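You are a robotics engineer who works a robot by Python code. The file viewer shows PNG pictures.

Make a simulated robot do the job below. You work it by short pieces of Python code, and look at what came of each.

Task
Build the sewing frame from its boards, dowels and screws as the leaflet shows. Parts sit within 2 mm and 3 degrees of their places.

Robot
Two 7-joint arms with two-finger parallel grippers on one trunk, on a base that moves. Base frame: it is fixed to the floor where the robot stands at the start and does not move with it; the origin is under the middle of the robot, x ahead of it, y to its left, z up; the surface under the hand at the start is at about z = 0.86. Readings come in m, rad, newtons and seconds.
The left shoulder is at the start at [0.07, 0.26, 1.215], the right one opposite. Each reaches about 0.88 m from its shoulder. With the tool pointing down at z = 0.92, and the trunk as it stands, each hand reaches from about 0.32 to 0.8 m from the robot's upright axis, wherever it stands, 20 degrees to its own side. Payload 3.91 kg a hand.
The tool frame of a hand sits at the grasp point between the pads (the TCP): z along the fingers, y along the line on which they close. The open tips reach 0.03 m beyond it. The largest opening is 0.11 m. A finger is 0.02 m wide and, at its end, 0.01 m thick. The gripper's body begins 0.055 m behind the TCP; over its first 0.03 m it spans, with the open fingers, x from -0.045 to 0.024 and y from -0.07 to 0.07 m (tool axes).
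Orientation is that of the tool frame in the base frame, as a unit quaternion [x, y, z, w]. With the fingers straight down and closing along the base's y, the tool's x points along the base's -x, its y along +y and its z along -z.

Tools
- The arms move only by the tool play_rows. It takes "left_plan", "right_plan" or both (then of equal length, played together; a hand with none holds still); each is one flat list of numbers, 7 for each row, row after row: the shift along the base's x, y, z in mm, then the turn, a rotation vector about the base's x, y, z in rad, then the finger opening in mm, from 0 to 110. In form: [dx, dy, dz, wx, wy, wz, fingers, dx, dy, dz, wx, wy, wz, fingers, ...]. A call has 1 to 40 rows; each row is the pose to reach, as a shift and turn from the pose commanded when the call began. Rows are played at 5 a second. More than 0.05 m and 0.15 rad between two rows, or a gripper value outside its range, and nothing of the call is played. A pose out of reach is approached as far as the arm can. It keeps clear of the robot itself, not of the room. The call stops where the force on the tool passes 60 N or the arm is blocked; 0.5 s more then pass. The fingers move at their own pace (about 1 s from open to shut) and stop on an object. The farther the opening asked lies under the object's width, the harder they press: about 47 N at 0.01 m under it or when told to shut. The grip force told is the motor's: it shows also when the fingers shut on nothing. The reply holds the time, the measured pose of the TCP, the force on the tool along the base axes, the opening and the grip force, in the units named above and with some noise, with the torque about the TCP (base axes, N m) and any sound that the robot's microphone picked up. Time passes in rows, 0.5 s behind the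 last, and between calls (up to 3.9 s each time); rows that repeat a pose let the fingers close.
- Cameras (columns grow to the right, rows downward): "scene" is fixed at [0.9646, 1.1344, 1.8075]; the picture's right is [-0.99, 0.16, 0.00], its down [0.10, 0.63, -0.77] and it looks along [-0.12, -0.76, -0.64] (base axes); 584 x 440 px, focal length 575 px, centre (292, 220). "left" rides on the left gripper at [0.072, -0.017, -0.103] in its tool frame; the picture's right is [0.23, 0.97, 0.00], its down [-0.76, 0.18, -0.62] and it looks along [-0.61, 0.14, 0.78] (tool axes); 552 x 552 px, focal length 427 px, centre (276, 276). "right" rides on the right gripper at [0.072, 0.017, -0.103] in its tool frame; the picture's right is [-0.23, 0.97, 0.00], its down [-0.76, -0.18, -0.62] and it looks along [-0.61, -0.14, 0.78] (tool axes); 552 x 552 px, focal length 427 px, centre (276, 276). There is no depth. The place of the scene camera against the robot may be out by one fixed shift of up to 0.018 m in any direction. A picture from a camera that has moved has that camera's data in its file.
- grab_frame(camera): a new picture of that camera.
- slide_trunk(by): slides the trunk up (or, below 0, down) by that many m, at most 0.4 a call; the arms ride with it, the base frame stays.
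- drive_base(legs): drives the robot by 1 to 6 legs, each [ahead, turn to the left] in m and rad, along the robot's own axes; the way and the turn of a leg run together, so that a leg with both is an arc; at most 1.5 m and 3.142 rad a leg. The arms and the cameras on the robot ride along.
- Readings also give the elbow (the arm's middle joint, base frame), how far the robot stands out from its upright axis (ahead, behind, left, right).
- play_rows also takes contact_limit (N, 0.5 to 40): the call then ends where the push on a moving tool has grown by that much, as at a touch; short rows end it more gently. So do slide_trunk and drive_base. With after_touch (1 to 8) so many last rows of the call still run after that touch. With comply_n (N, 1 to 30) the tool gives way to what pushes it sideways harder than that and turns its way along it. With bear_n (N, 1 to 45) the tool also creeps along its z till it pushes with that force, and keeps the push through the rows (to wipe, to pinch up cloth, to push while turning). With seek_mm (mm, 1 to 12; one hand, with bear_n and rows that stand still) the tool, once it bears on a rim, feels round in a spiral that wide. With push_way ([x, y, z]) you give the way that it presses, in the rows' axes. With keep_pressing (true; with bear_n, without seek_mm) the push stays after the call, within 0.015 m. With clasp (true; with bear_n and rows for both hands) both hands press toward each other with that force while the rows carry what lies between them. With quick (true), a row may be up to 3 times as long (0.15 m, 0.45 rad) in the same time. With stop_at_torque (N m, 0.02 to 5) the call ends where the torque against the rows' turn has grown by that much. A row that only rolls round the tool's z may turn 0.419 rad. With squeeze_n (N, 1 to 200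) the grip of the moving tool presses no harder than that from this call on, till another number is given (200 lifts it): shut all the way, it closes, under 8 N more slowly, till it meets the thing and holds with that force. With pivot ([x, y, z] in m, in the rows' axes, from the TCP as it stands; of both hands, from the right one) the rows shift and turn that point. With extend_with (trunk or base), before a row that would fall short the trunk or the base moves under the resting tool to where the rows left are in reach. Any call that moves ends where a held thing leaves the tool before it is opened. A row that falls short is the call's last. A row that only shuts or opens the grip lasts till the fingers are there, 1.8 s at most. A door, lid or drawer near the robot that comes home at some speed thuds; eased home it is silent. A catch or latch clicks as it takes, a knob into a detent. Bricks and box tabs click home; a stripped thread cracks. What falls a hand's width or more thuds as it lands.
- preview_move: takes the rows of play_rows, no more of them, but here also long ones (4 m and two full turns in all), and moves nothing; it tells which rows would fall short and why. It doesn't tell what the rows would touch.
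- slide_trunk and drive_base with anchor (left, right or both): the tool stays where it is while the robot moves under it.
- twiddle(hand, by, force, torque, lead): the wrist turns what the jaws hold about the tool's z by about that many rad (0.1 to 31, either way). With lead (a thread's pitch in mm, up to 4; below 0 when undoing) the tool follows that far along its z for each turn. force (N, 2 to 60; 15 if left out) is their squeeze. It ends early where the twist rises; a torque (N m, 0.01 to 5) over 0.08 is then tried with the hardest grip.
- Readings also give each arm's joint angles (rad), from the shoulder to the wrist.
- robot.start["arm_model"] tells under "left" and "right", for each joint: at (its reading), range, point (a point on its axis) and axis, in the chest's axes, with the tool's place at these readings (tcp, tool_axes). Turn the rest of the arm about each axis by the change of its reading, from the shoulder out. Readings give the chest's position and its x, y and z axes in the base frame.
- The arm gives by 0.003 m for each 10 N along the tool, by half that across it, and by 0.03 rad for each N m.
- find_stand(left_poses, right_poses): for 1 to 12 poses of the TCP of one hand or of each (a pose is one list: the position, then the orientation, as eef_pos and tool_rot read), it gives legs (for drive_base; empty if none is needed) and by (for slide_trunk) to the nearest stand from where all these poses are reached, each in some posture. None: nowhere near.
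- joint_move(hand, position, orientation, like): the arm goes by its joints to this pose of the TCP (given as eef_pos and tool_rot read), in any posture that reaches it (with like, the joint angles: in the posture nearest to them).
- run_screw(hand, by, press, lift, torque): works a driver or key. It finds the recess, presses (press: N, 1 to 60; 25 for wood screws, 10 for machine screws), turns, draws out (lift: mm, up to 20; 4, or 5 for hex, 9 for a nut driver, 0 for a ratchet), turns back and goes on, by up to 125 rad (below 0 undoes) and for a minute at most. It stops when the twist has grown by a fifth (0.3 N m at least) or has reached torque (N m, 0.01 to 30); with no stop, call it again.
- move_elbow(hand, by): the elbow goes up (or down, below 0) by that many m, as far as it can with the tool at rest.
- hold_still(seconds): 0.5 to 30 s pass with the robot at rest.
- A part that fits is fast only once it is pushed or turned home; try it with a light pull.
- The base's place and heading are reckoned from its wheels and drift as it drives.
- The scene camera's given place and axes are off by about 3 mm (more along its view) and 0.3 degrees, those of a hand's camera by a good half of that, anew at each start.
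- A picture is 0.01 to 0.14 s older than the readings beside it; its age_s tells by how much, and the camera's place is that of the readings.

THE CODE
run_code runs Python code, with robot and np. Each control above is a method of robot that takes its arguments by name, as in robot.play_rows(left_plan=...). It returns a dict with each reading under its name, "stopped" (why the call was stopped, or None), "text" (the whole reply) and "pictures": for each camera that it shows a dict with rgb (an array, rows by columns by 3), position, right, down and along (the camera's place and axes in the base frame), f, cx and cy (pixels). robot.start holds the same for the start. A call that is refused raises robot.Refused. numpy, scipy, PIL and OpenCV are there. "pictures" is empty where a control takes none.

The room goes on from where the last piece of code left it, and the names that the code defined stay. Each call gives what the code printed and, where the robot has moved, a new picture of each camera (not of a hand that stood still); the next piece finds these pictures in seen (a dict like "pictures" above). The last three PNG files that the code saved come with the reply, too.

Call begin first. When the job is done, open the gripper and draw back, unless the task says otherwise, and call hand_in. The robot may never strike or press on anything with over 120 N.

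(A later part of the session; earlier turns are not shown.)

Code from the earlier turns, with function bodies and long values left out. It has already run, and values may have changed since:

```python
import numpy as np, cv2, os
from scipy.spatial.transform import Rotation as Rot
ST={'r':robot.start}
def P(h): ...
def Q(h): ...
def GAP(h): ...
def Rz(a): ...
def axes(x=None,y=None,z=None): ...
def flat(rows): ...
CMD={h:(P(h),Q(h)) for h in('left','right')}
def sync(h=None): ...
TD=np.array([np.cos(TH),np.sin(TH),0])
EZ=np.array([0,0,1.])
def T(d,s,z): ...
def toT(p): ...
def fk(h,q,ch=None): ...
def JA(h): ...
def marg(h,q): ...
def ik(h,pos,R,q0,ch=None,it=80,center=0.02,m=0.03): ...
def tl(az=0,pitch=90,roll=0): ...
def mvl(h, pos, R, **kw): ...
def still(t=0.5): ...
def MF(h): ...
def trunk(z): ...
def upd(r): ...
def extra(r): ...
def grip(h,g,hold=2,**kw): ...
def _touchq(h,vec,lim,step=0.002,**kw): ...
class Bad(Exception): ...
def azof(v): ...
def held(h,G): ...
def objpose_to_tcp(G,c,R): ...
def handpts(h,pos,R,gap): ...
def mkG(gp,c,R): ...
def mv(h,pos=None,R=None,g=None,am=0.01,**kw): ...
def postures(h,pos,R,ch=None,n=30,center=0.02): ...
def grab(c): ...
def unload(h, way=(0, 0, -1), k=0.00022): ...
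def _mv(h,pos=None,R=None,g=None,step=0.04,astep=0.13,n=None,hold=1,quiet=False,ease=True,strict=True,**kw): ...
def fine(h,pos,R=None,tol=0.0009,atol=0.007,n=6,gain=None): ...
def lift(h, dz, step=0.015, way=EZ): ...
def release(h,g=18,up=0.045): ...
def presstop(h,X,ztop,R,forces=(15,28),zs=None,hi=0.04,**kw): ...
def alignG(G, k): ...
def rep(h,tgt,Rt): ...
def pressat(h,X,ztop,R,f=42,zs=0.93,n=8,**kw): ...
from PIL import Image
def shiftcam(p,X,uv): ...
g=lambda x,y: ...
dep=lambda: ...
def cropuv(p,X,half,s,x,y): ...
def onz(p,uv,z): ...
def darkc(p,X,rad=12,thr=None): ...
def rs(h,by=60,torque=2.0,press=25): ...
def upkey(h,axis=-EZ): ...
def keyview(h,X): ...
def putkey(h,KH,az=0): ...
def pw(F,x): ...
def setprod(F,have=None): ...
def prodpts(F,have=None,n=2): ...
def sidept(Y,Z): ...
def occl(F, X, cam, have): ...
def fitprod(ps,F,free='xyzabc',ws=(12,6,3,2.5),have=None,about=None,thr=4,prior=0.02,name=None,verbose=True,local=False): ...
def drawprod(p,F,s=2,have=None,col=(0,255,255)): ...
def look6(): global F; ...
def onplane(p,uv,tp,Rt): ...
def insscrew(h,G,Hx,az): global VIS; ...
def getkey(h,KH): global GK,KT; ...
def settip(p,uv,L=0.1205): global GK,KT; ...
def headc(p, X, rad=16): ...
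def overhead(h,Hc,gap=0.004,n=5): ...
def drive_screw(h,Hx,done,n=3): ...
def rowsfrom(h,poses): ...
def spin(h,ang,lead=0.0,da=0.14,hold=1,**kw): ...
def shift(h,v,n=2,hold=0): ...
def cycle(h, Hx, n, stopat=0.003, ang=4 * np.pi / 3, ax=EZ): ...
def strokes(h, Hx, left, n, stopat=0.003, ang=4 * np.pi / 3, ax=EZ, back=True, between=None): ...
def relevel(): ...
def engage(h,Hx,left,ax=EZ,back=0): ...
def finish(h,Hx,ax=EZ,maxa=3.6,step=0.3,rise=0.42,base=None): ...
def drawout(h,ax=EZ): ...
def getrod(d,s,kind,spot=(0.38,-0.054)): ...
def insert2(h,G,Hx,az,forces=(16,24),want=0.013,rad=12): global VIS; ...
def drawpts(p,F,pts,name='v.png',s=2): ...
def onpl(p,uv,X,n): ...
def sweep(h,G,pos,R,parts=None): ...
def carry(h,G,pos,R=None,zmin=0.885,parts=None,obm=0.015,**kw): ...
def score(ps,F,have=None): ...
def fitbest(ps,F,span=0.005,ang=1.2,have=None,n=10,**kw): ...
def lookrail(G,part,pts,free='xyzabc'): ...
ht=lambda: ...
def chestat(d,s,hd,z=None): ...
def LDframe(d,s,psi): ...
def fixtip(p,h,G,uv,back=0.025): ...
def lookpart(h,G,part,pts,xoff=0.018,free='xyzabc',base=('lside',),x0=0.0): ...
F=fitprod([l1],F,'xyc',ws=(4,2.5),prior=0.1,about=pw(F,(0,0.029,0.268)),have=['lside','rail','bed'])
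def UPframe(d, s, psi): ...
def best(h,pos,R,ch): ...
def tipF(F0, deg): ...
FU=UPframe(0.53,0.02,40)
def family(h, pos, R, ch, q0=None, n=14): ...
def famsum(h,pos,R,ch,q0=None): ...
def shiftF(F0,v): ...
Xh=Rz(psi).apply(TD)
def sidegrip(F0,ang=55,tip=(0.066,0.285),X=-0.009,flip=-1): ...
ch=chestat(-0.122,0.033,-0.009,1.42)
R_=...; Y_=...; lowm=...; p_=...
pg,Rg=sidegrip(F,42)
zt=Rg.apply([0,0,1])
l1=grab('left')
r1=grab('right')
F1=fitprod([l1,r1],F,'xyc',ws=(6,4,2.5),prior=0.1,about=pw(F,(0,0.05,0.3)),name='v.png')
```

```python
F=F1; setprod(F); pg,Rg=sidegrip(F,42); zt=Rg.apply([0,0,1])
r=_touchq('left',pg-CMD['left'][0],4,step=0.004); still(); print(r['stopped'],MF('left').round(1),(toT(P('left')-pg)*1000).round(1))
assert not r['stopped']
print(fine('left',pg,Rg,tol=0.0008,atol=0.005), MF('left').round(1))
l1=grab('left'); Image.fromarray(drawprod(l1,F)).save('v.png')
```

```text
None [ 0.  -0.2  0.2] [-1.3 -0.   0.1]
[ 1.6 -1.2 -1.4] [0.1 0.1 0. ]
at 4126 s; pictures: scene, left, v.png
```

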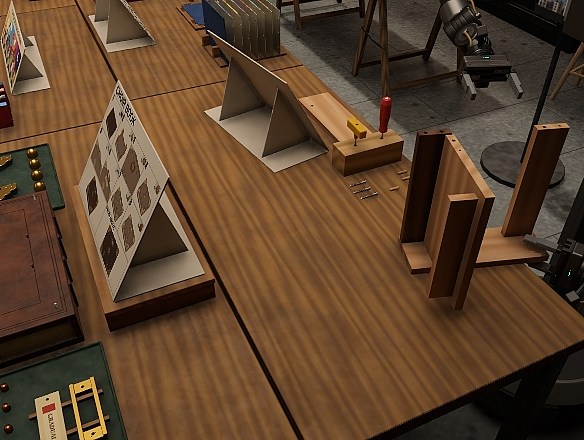

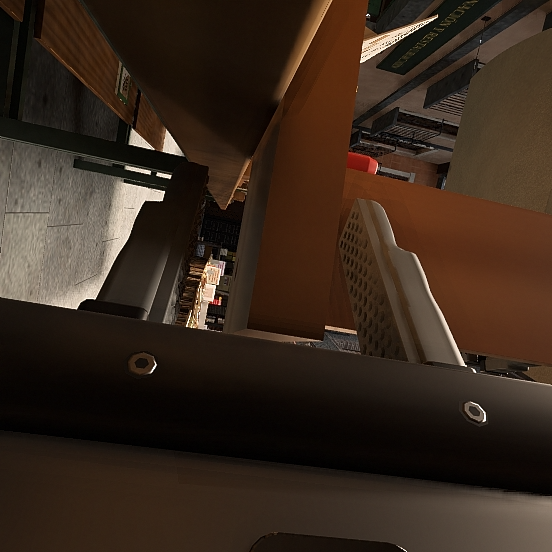

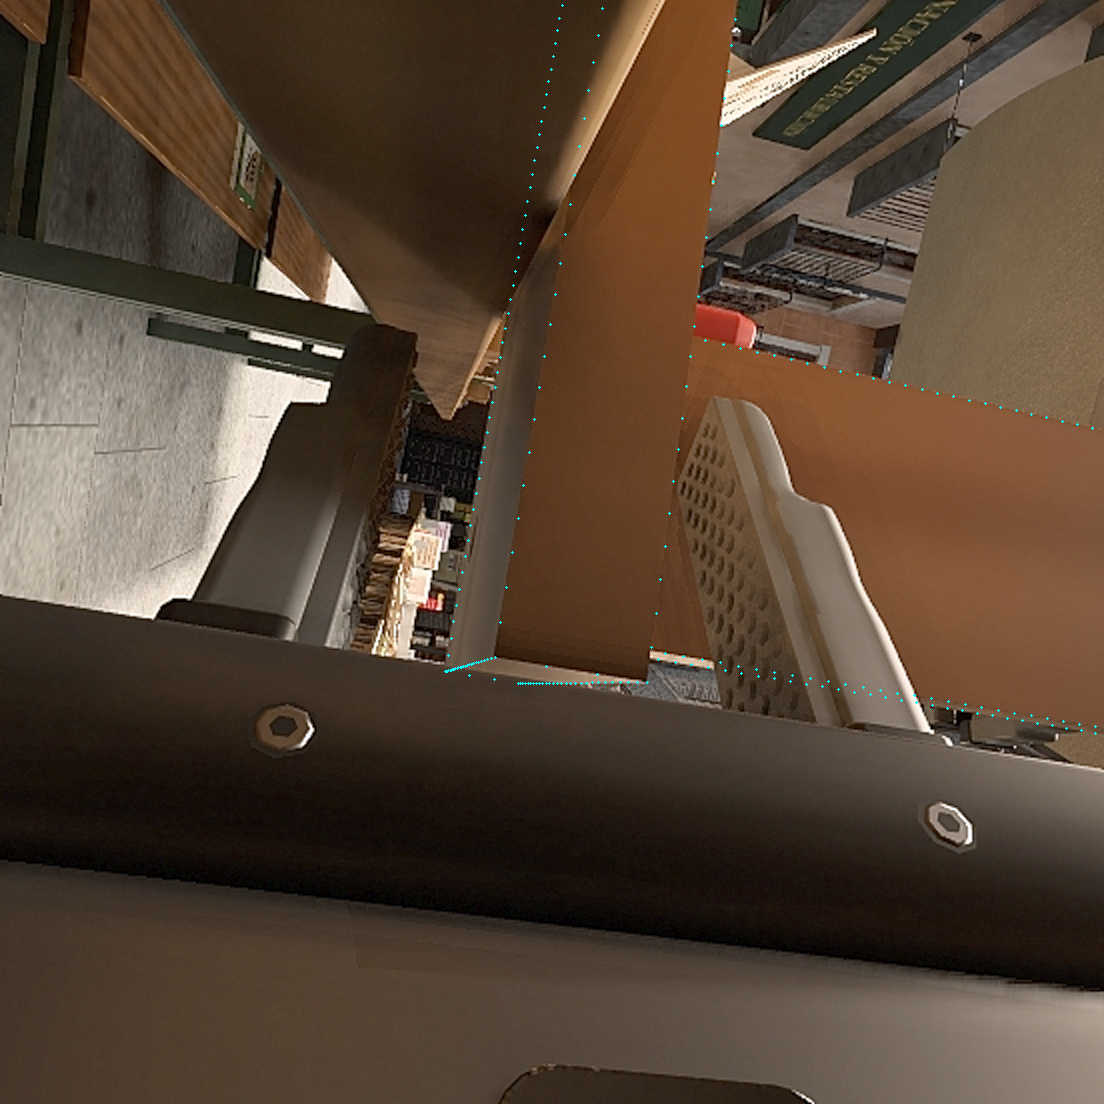

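```python
print(grip('left',0,hold=4)); still(); sync('left'); print(MF('left').round(1),toT(ST['r']['left_wrist_torque']).round(2),GAP('left'))
Gs=mkG((P('left'),Q('left')),*F)
mvl('right',T(0.30,-0.24,1.22),tl(60,0),quiet=True); print(JA('right').round(2))
def follow(h,G,Fs,hold=2,**kw):
    ps=[objpose_to_tcp(G,*Fx) for Fx in Fs]; rows=rowsfrom(h,ps+[ps[-1]]*hold)
    pv=robot.preview_move(**{h+'_plan':flat(rows)})
    if not pv['text'].startswith('every row'): raise Bad(pv['text'])
    r=upd(robot.play_rows(**{h+'_plan':flat(rows)},**kw)); CMD[h]=ps[-1]
    e=P(h)-ps[-1][0]; w=(Q(h)*ps[-1][1].inv()).as_rotvec()
    print('stop',r['stopped'],extra(r),'| err',(toT(e)*1000).round(1),np.degrees(toT(w)).round(1),'F',toT(MF(h)).round(1),'T',toT(r[h+'_wrist_torque']).round(2),'gap',GAP(h),'J',JA(h).round(2))
    if r['stopped']: sync(h); raise Bad('stopped')
    return r
F0=F; sync('left')
follow('left',Gs,[tipF(F0,a) for a in [0.5,1.5,3,5,7,9,11,13,15,17,18.5,19.5,20]])
r1=grab('right'); Fh=held('left',Gs); Fm=fitprod([r1],Fh,'xyzabc',ws=(8,5,2.5),prior=0.1,about=pw(Fh,(0,0.05,0.3)),name='v.png',local=True)
```

```text
0.0179
[-0.5 -0.1  3. ] [ 0.1  -0.06 -0.02] 0.0179
[ 1.11  1.42 -1.88  2.21  0.42  0.35 -2.09]
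stop None  | err [ 0.2  0.7 -0.2] [ 0.2  0.3 -0.1] F [ 1.   0.  -4.6] T [0.07 0.31 0.02] gap 0.0179 J [ 0.71  0.89 -1.94  1.85  0.56  0.08 -0.56]
fit {'x': 1.4, 'y': 0.8, 'z': 1.2, 'a': 0.2, 'b': 0.1, 'c': -0.1} n 308 med 0.15 inl 0.92
at 4134 s; pictures: scene, right, left, v.png
```

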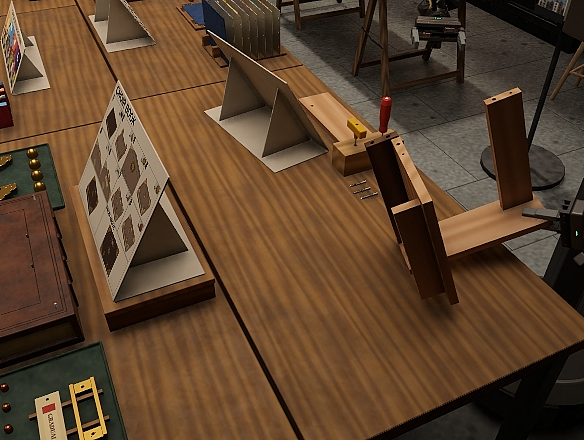

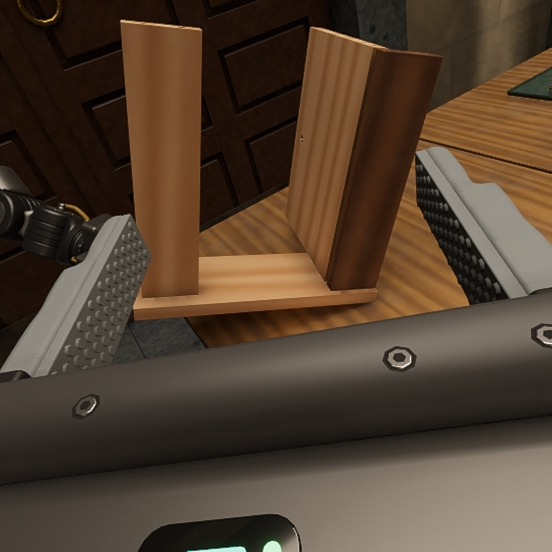

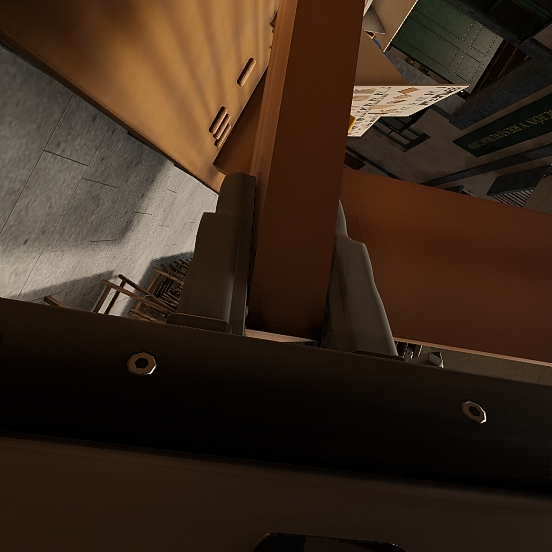

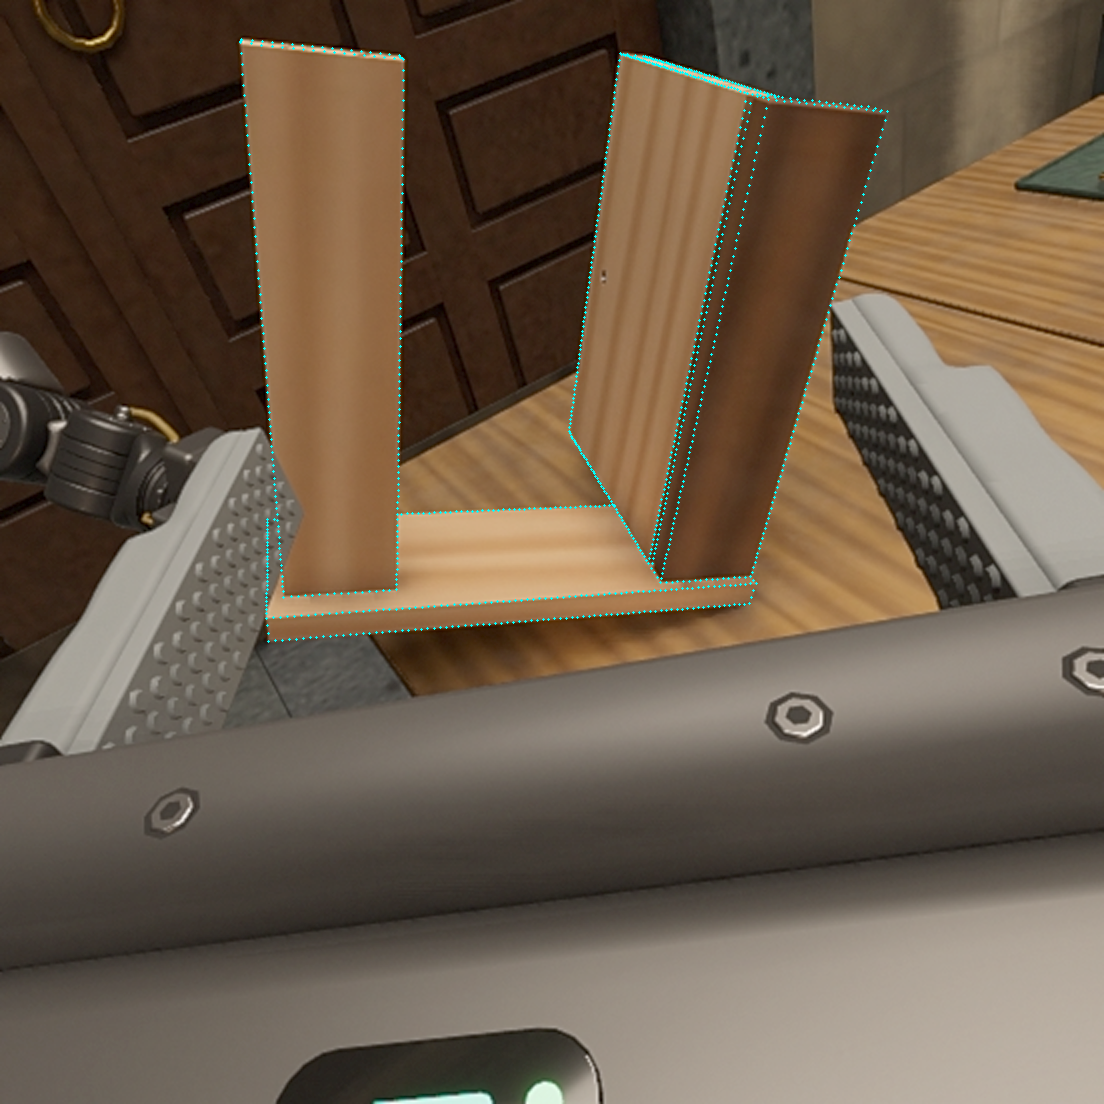

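```python
def arc(a0,a1,st=2.0):
    n=int(np.ceil(abs(a1-a0)/st)); f=np.r_[0.25/n,np.arange(1,n)/n,1-0.3/n,1.]; return a0+(a1-a0)*f
follow('left',Gs,[tipF(F0,a) for a in arc(20,42)])
follow('left',Gs,[tipF(F0,a) for a in arc(42,59)])
r1=grab('right'); Fh=held('left',Gs); Fm=fitprod([r1],Fh,'xyzabc',ws=(8,5,2.5),prior=0.1,about=pw(Fh,(0,0.05,0.3)),name='v.png',local=True)
Fb=fitprod([r1],Fm,'xyzabc',ws=(3,2.5),prior=0.3,about=pw(Fm,(0,0.029,0.268)),have=['bar'],local=True)
```

```text
stop None  | err [ 0.2  0.1 -0.5] [ 0.1  0.4 -0.3] F [ 0.7  0.4 -0.9] T [0.11 0.27 0.02] gap 0.0179 J [ 1.17  0.93 -1.9   2.06 -0.02 -0.16  0.06]
stop None  | err [ 1.3 -0.7 -0.4] [ 0.2  0.6 -0.3] F [ 4.7 -0.5 -4.1] T [ 0.06  0.32 -0.08] gap 0.0179 J [ 1.47  0.78 -1.86  1.88 -0.4   0.06  0.56]
fit {'x': 0.6, 'y': 0.6, 'z': 2.0, 'a': 0.3, 'b': 0.3, 'c': 0.1} n 277 med 0.16 inl 0.95
fit {'x': 0.6, 'y': -2.4, 'z': 1.1, 'a': 1.2, 'b': -0.0, 'c': -0.0} n 86 med 0.06 inl 1.00
at 4141 s; pictures: scene, right, left, v.png
```

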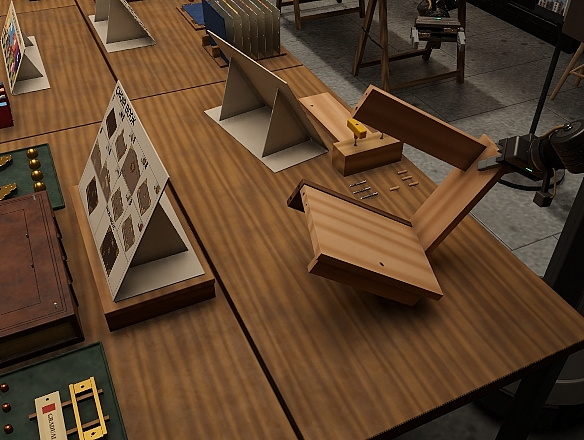

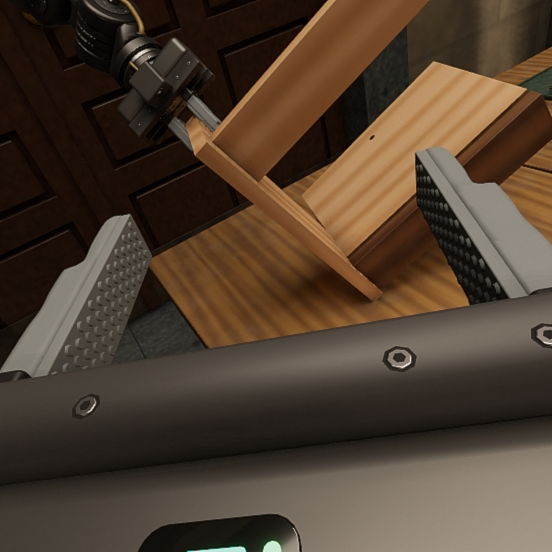

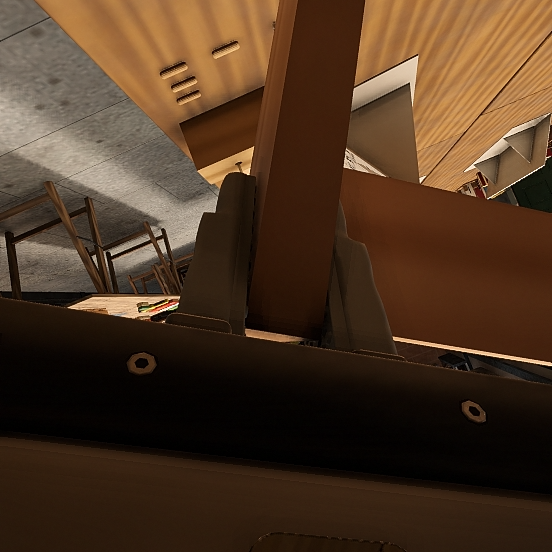

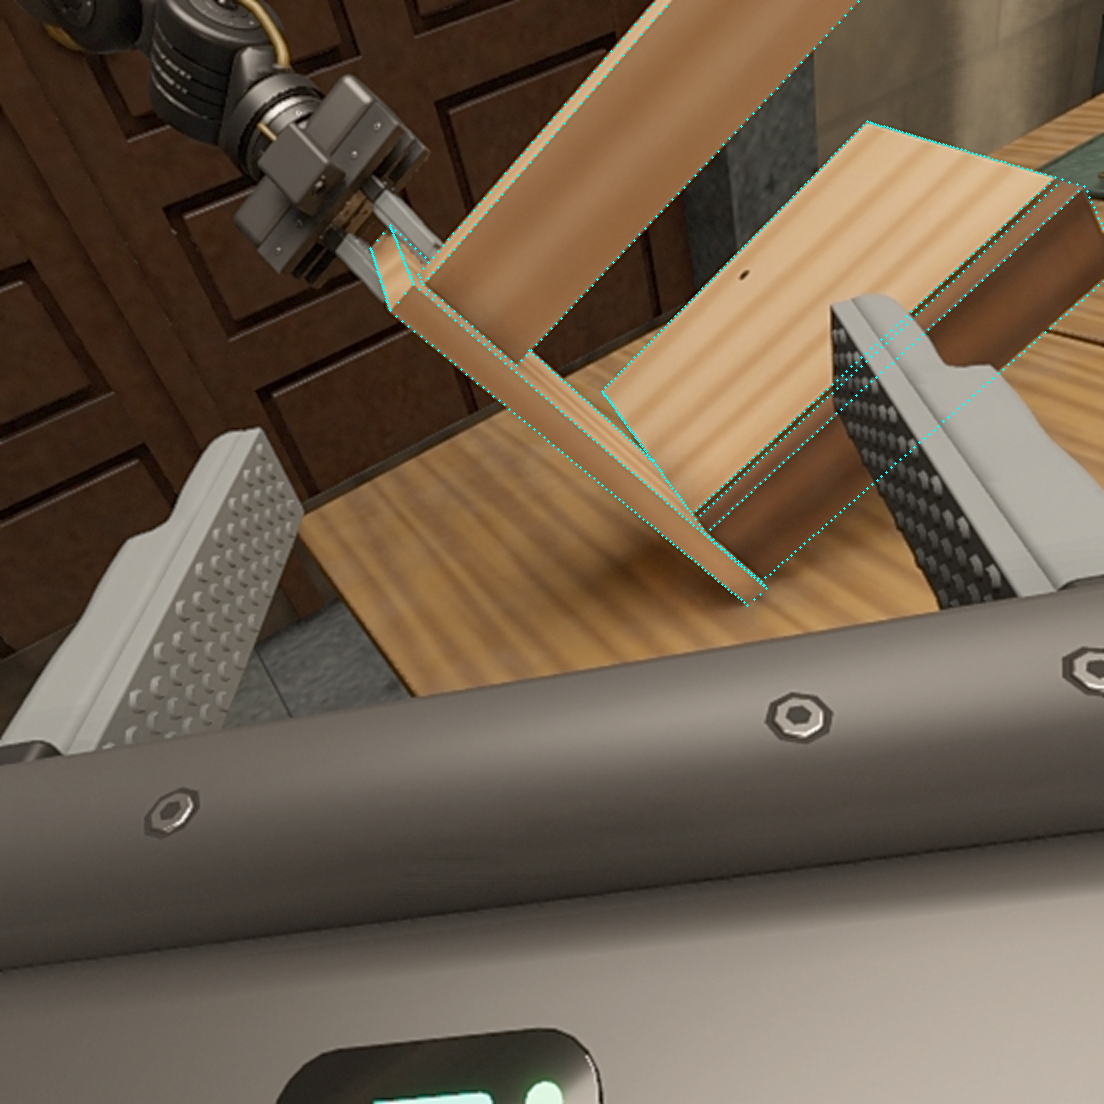

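```python
mv('right',T(0.29,-0.30,1.25),tl(55,5),quiet=True,skip='all')
Fa=tipF(F0,59)
follow('left',Gs,[shiftF(Fa,EZ*z) for z in (0.001,0.003,0.005,0.008,0.011,0.014,0.017,0.02)],hold=3)
r1=grab('right'); Fh=held('left',Gs); Fm=fitprod([r1],Fh,'xyzabc',ws=(8,5,2.5),prior=0.1,about=pw(Fh,(0,0.05,0.3)),name='v.png',local=True)
print('lowest',prodpts(Fh)[:,2].min(),prodpts(Fm)[:,2].min())
```

```text
stop None  | err [ 1.5  1.1 -2.6] [ 0.4  3.5 -0.5] F [  3.   -1.1 -11.2] T [ 0.31  1.84 -0.08] gap 0.02 J [ 1.51  0.78 -1.84  1.88 -0.46  0.11  0.63]
fit {'x': 2.5, 'y': 0.5, 'z': -1.6, 'a': 0.9, 'b': 4.2, 'c': 3.8} n 257 med 0.18 inl 0.96
lowest 0.8694385740845747 0.860084311430313
at 4146 s; pictures: scene, right, left, v.png
```

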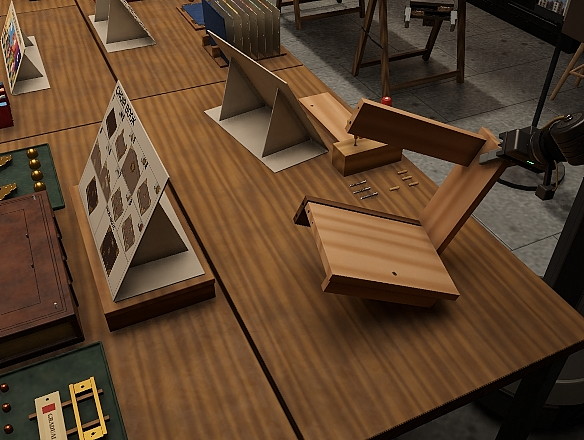

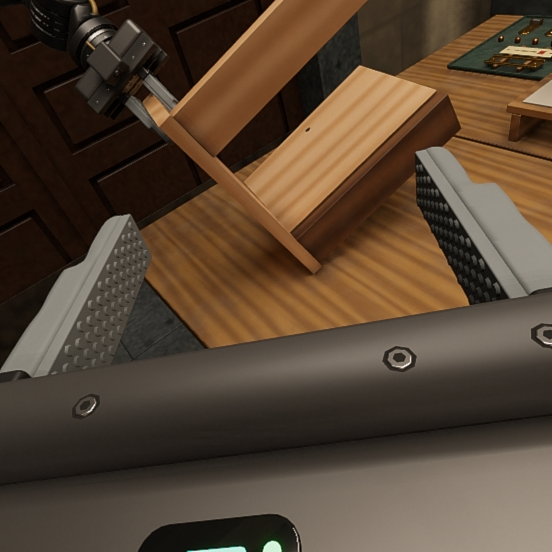

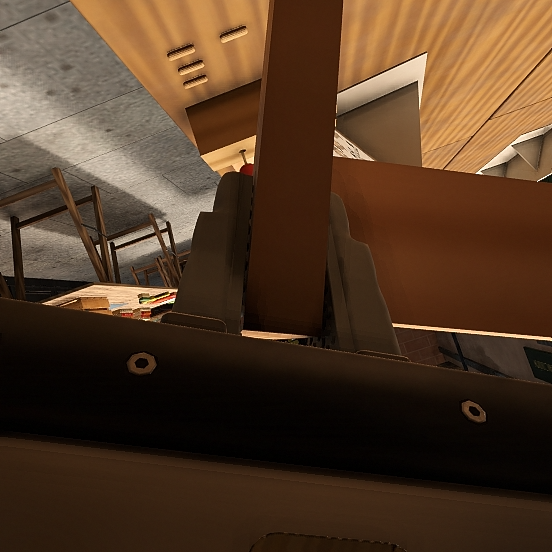

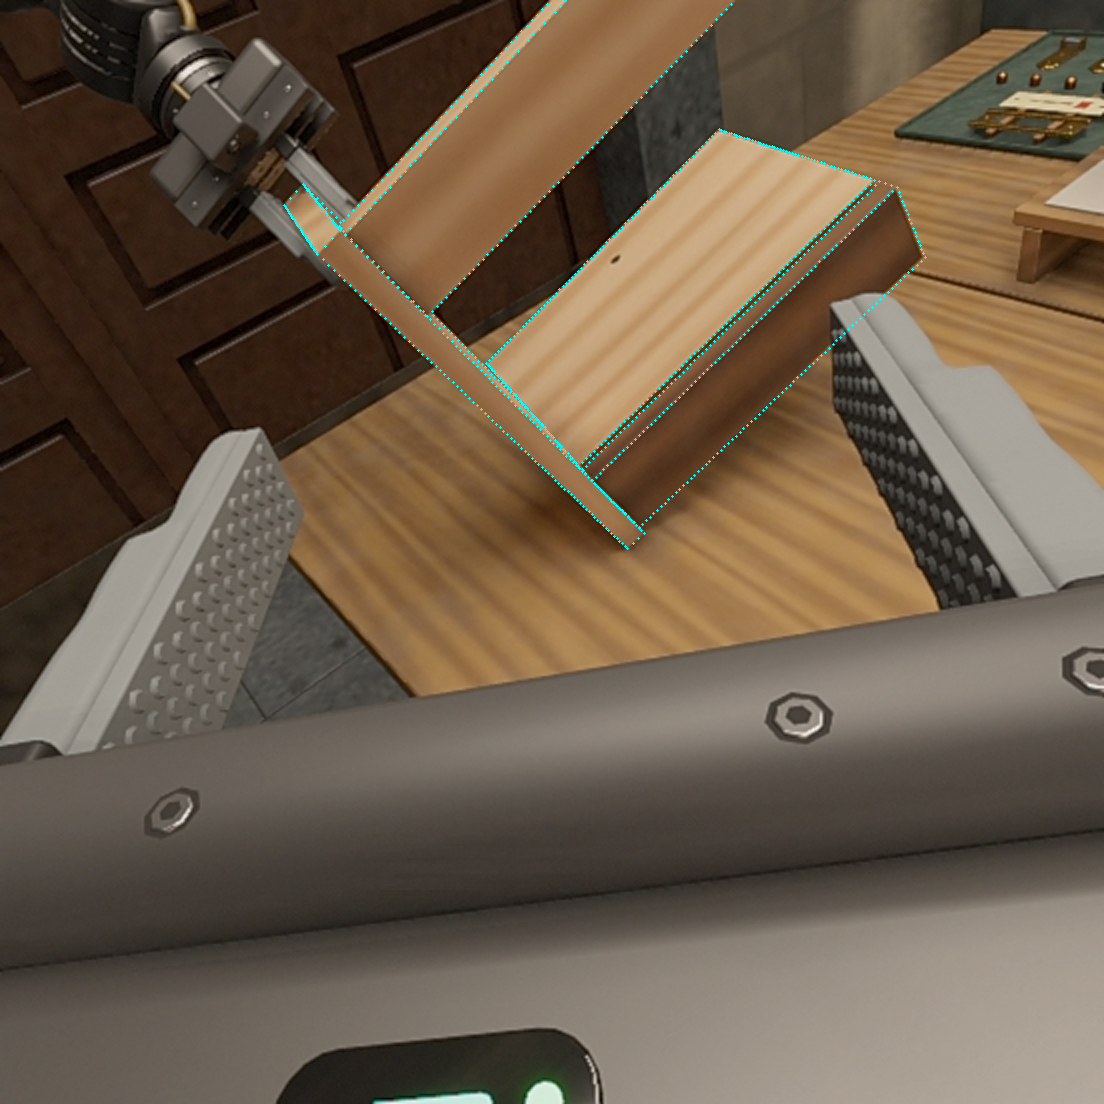

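```python
def edgepose(Fm):
    c0,c1=pw(Fm,(-0.018,0,0)),pw(Fm,(-0.018,0.1125,0)); y=Fm[1].apply([0,1,0]); y[2]=0; y/=np.linalg.norm(y)
    lo=c0 if c0[2]<c1[2] else c1-y*0.1125; t=toT(lo); a=np.degrees(np.arctan2(Fm[1].apply([0,0,1])[2],Fm[1].apply([1,0,0])[2]))
    print('corners',toT(c0).round(4),toT(c1).round(4),'az %.1f tilt %.1f'%(azof(y),a)); return LDframe(t[0],t[1],azof(y)),a
def interpF(A,B,n):
    w=(B[1]*A[1].inv()).as_rotvec(); return [(A[0]+(B[0]-A[0])*f,Rot.from_rotvec(w*f)*A[1]) for f in np.arange(1,n+1)/n]
def toF(h,G,Ft,n=8,**kw):
    p0,R0=CMD[h]; p1,R1=objpose_to_tcp(G,*Ft); ps=interpF((p0,R0),(p1,R1),n)
    return follow(h,G,[(p+R.apply(G[0]),R*G[1]) for p,R in ps],**kw)
F0,a0=edgepose(Fm)
toF('left',Gs,tipF(F0,a0-2),n=10)
r1=grab('right'); Fh=held('left',Gs); Fm=fitprod([r1],Fh,'xyzabc',ws=(10,5,2.5),prior=0.1,about=pw(Fh,(0,0.05,0.3)),name='v.png',local=True); edgepose(Fm)
```

```text
corners [0.5018 0.0398 0.8628] [0.5247 0.1499 0.8601] az 78.3 tilt 66.6
stop None  | err [3.5 0.3 2. ] [ 0.2  0.3 -0.4] F [ 3.4 -0.7 -1.9] T [ 0.33  0.51 -0.09] gap 0.0178 J [ 1.51  0.76 -1.84  1.92 -0.49  0.05  0.72]
fit {'x': 0.9, 'y': -0.4, 'z': 0.4, 'a': 0.1, 'b': 0.7, 'c': 0.2} n 269 med 0.19 inl 0.94
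corners [0.4999 0.0402 0.8605] [0.5234 0.1502 0.8605] az 78.0 tilt 65.7
at 4149 s; pictures: scene, left, v.png
```

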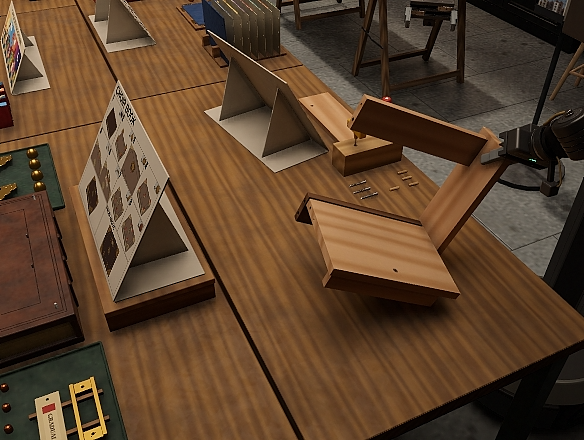

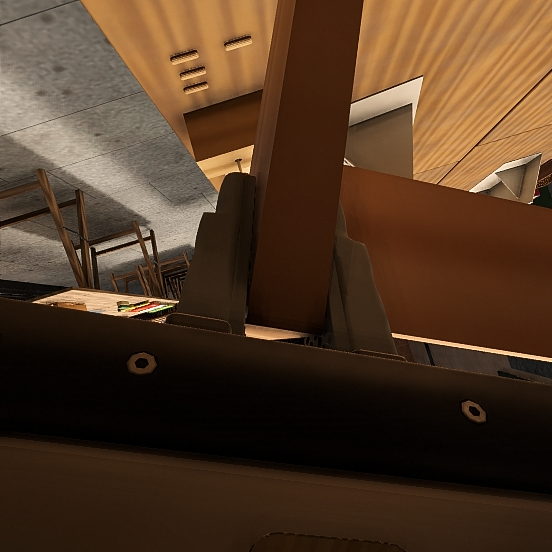

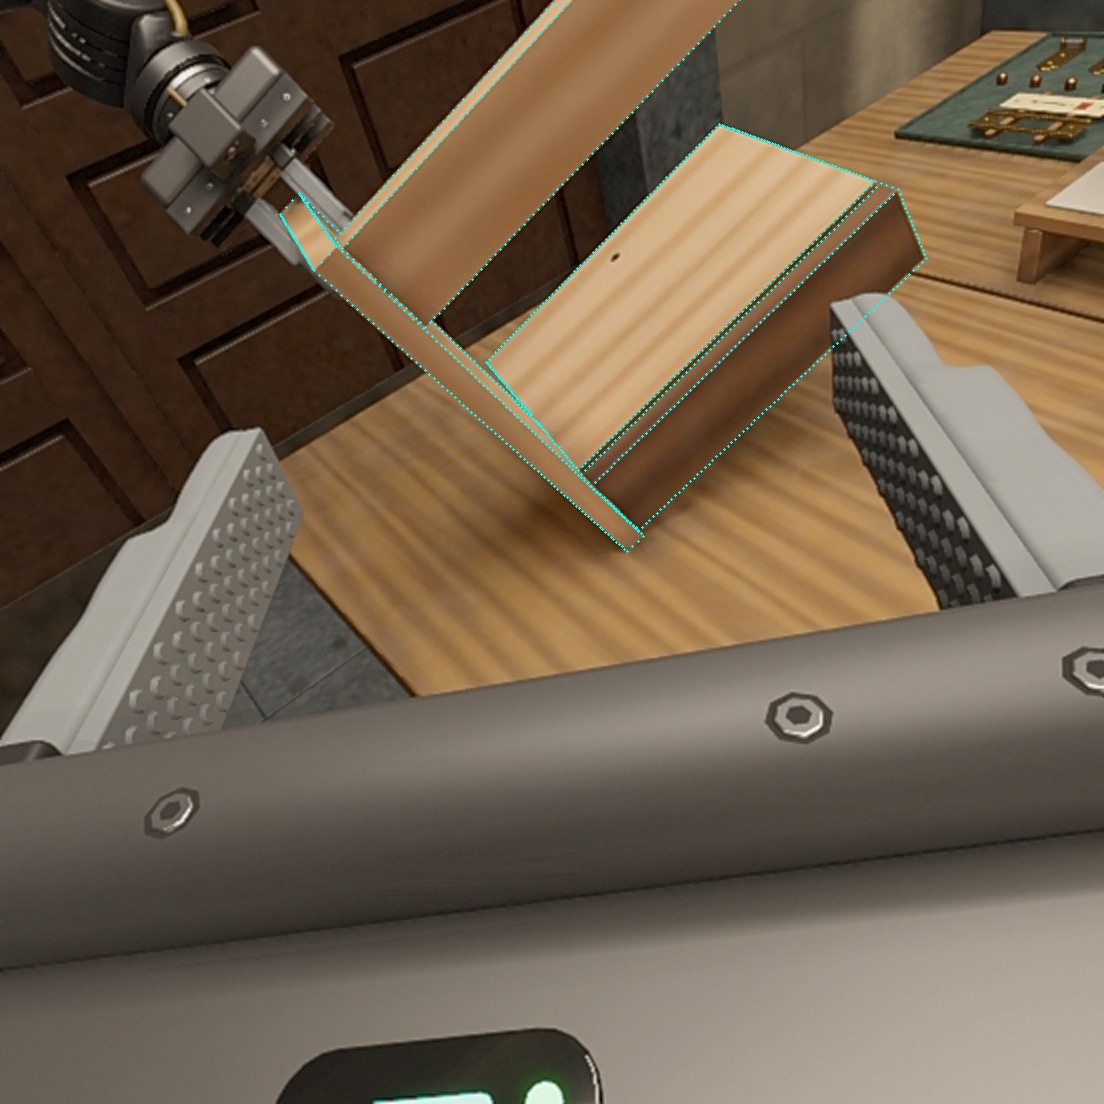

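```python
def yawF(F0,deg,about):
    dR=Rz(deg); return (about+dR.apply(F0[0]-about),dR*F0[1])
F0,a0=edgepose(Fm); Fa=tipF(F0,65); cb=pw(Fa,(-0.018,0.108,0))
need=130-azof(F0[1].apply([0,1,0]))
follow('left',Gs,[yawF(Fa,a,cb) for a in arc(0,need/2,2.5)])
r1=grab('right'); Fh=held('left',Gs); Fm=fitprod([r1],Fh,'xyzabc',ws=(10,5,2.5),prior=0.1,about=pw(Fh,(0,0.05,0.3)),name='v.png',local=True); edgepose(Fm)
```

```text
corners [0.4999 0.0402 0.8605] [0.5234 0.1502 0.8605] az 78.0 tilt 65.7
stop None  | err [1.  2.2 1. ] [-0.1  0.6 -0.3] F [2.  1.6 0.3] T [0.3  0.66 0.04] gap 0.0178 J [ 1.47  0.61 -1.8   2.04 -0.54 -0.52  1.19]
fit {'x': 1.8, 'y': -0.4, 'z': 0.2, 'a': -0.1, 'b': 0.4, 'c': -0.0} n 234 med 0.18 inl 0.97
corners [0.5465 0.041  0.8601] [0.5199 0.1504 0.86  ] az 103.7 tilt 65.9
at 4153 s; pictures: scene, left, v.png
```

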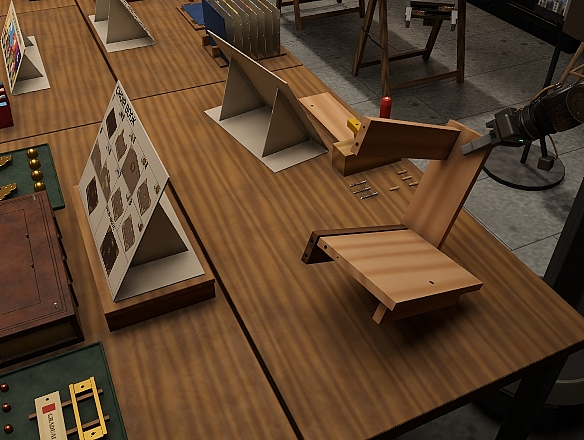

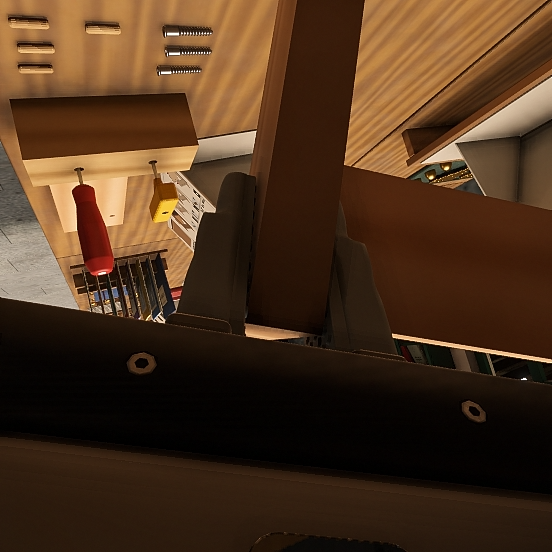

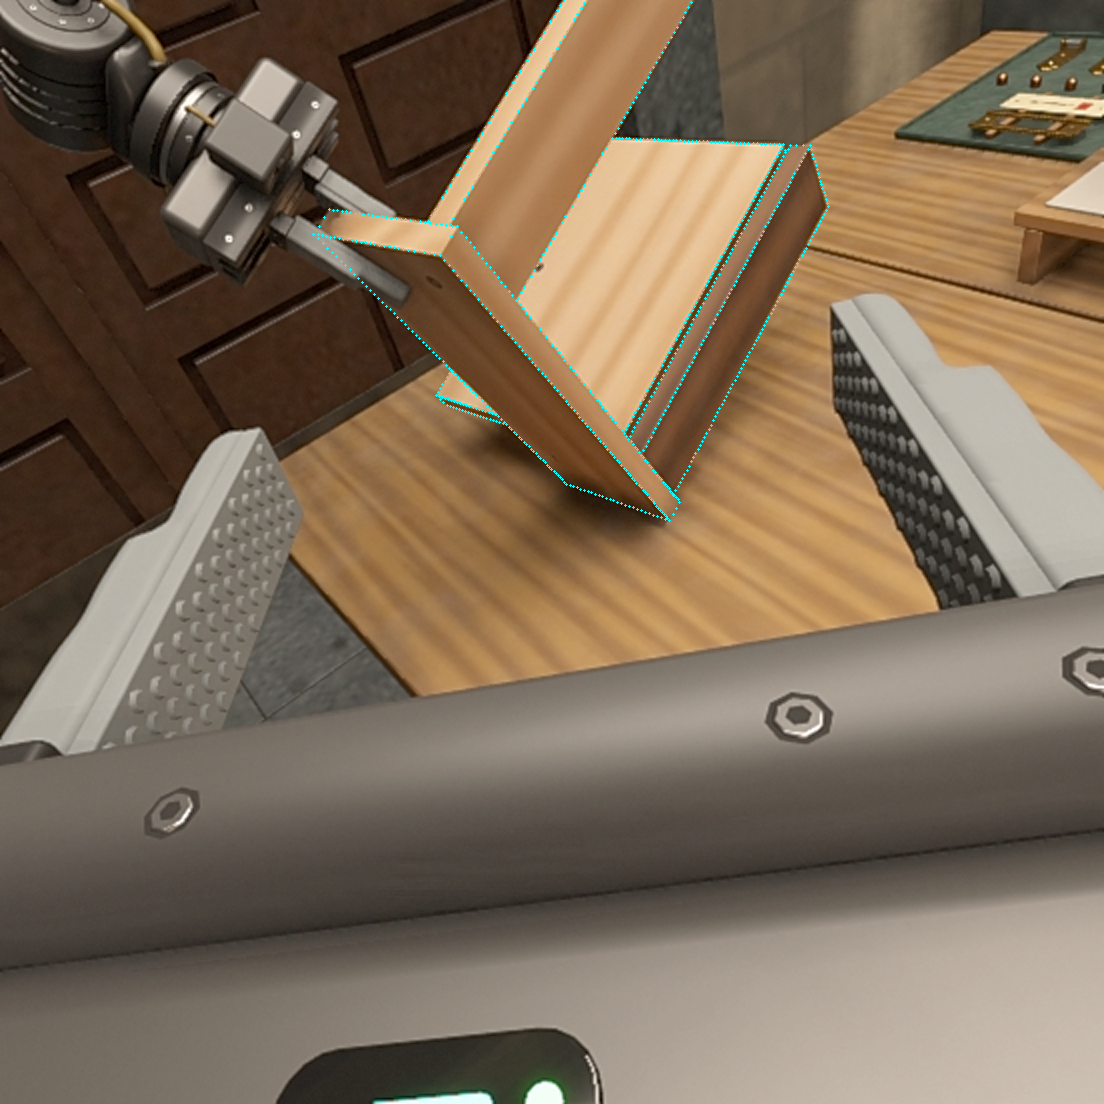

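```python
need=127-azof(F0[1].apply([0,1,0])); h0=(130-azof(F0[1].apply([0,1,0])))/2
follow('left',Gs,[yawF(Fa,a,cb) for a in arc(h0,need,2.5)])
Fb_=yawF(Fa,need,cb); Xh=Rz(37).apply(TD)
follow('left',Gs,[shiftF(Fb_,-Xh*x+EZ*0.001*min(1,x/0.005)) for x in arc(0,0.045,0.004)])
r1=grab('right'); Fh=held('left',Gs); Fm=fitprod([r1],Fh,'xyzabc',ws=(10,5,2.5),prior=0.1,about=pw(Fh,(0,0.05,0.3)),local=True); F0,a0=edgepose(Fm)
follow('left',Gs,[tipF(F0,a) for a in arc(a0,80,2)])
r1=grab('right'); Fh=held('left',Gs); Fm=fitprod([r1],Fh,'xyzabc',ws=(10,5,2.5),prior=0.1,about=pw(Fh,(0,0.05,0.3)),name='v.png',local=True); edgepose(Fm)
```

```text
stop None  | err [0.5 0.4 2.5] [-0.4  0.7 -0.1] F [0.8 2.9 0.9] T [0.03 0.74 0.06] gap 0.0178 J [ 1.52  0.33 -1.78  1.95 -0.87 -0.84  1.85]
stop None  | err [3.3 2.6 1.8] [-0.5  0.4 -0.1] F [ 3.7  3.3 -4.3] T [-0.1   0.5  -0.01] gap 0.0178 J [ 1.51  0.23 -1.78  2.01 -1.04 -0.92  2.06]
fit {'x': 0.2, 'y': 0.3, 'z': -2.7, 'a': 0.3, 'b': 0.4, 'c': 0.1} n 232 med 0.18 inl 0.98
corners [0.5513 0.0326 0.8584] [0.4838 0.1225 0.8584] az 126.9 tilt 66.0
stop None  | err [4.1 1.8 1.2] [-0.7  0.5 -0.5] F [ 4.2  3.3 -2.6] T [-0.29  0.57 -0.11] gap 0.0178 J [ 1.51  0.46 -1.69  1.85 -0.77 -0.48  1.77]
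fit {'x': -0.1, 'y': 1.3, 'z': -2.1, 'a': 0.2, 'b': 0.3, 'c': 0.1} n 217 med 0.17 inl 0.97
corners [0.5498 0.0311 0.8586] [0.4827 0.1214 0.8585] az 126.6 tilt 81.2
at 4162 s; pictures: scene, left, v.png
```

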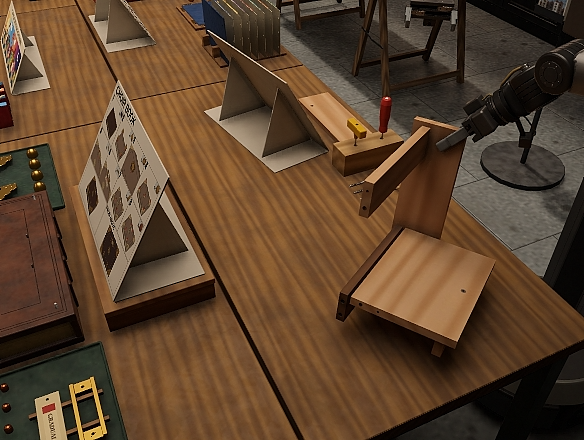

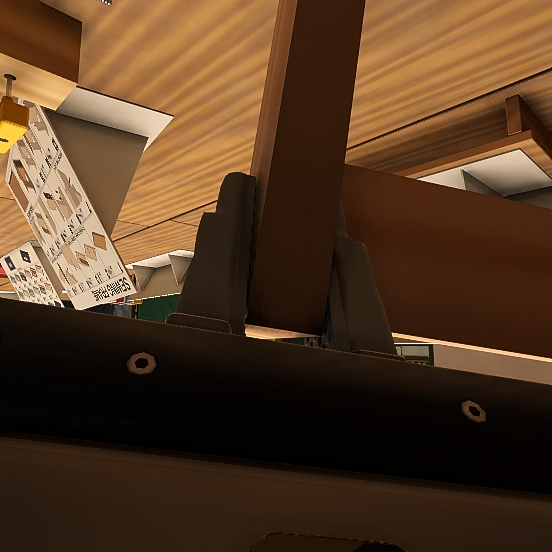

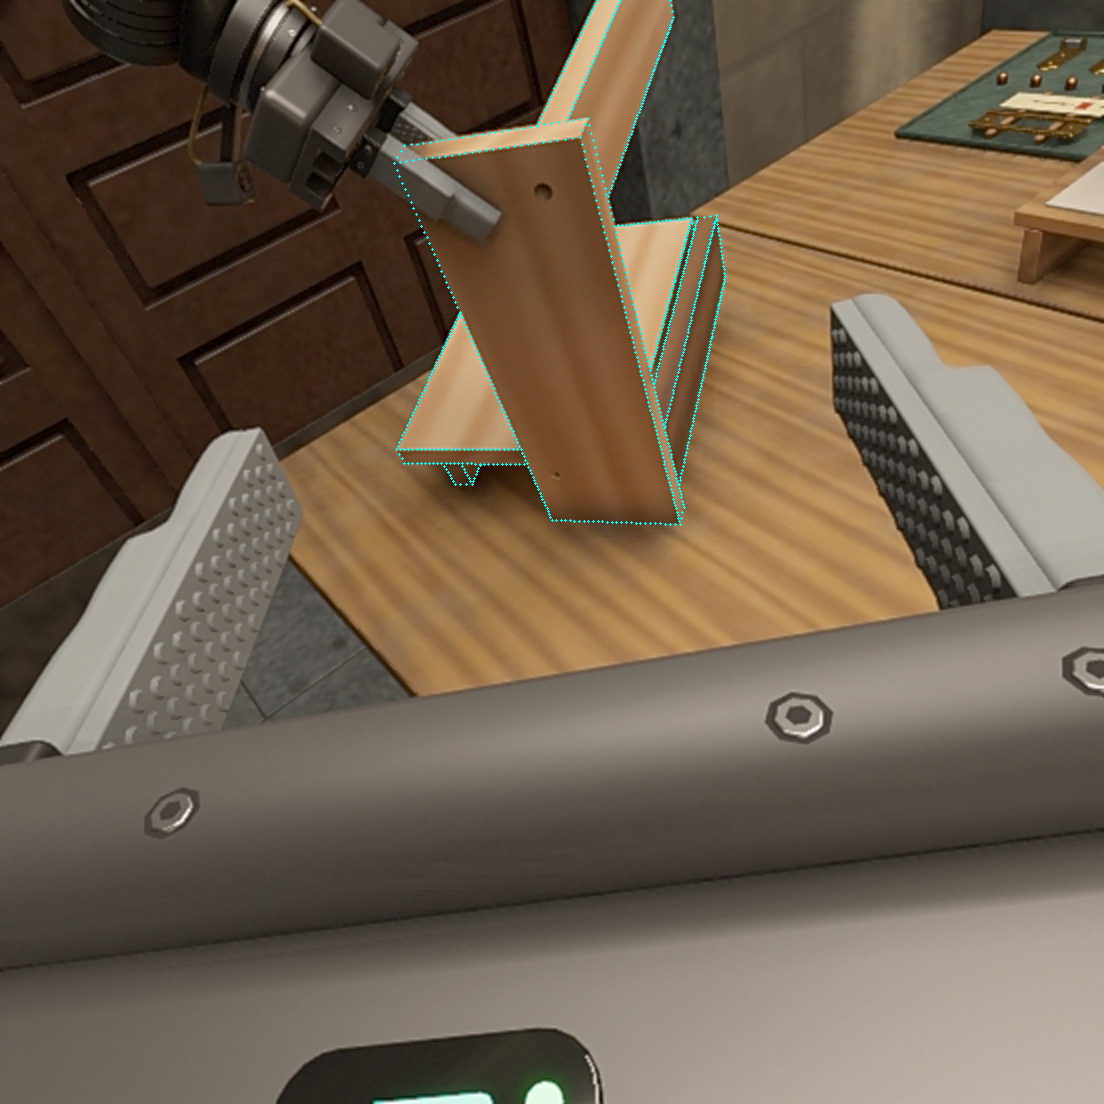

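```python
follow('left',Gs,[tipF(F0,a) for a in arc(80,88,1.0)])
for a in (89,89.6,90.1):
    follow('left',Gs,[tipF(F0,a)],hold=3)
    if np.linalg.norm(MF('left')[:2])<1.5: break
r1=grab('right'); Fh=held('left',Gs); Fm=fitprod([r1],Fh,'xyzabc',ws=(10,5,2.5),prior=0.1,about=pw(Fh,(0,0.05,0.3)),name='v.png',local=True); edgepose(Fm)
```

```text
stop None  | err [ 1.8 -0.2  0.9] [-0.8  0.6 -0.9] F [ 5.3  0.4 -3.1] T [-0.23  0.58 -0.3 ] gap 0.0178 J [ 1.5   0.52 -1.65  1.69 -0.74 -0.23  1.69]
stop None  | err [ 0.1 -1.4 -0.4] [-0.7  0.4 -1.2] F [ 3.1 -2.2 -3.9] T [-0.2   0.47 -0.59] gap 0.0178 J [ 1.5   0.52 -1.64  1.67 -0.74 -0.2   1.67]
stop None  | err [-4.  -3.2  1.9] [-0.5  0.2 -1.3] F [-3.3 -4.5 -4.2] T [ 0.05  0.27 -0.36] gap 0.0178 J [ 1.49  0.52 -1.64  1.67 -0.74 -0.19  1.67]
stop None  | err [-2.6 -2.7  0.2] [-0.1 -0.3 -1. ] F [-3.1 -3.8 -3. ] T [ 0.07  0.07 -0.25] gap 0.0178 J [ 1.49  0.52 -1.64  1.66 -0.74 -0.19  1.66]
fit {'x': 2.1, 'y': 0.8, 'z': -0.9, 'a': 0.3, 'b': 0.3, 'c': 0.1} n 202 med 0.16 inl 0.98
corners [0.5481 0.0312 0.8595] [0.4819 0.1222 0.8597] az 126.1 tilt 90.2
at 4168 s; pictures: scene, left, v.png
```

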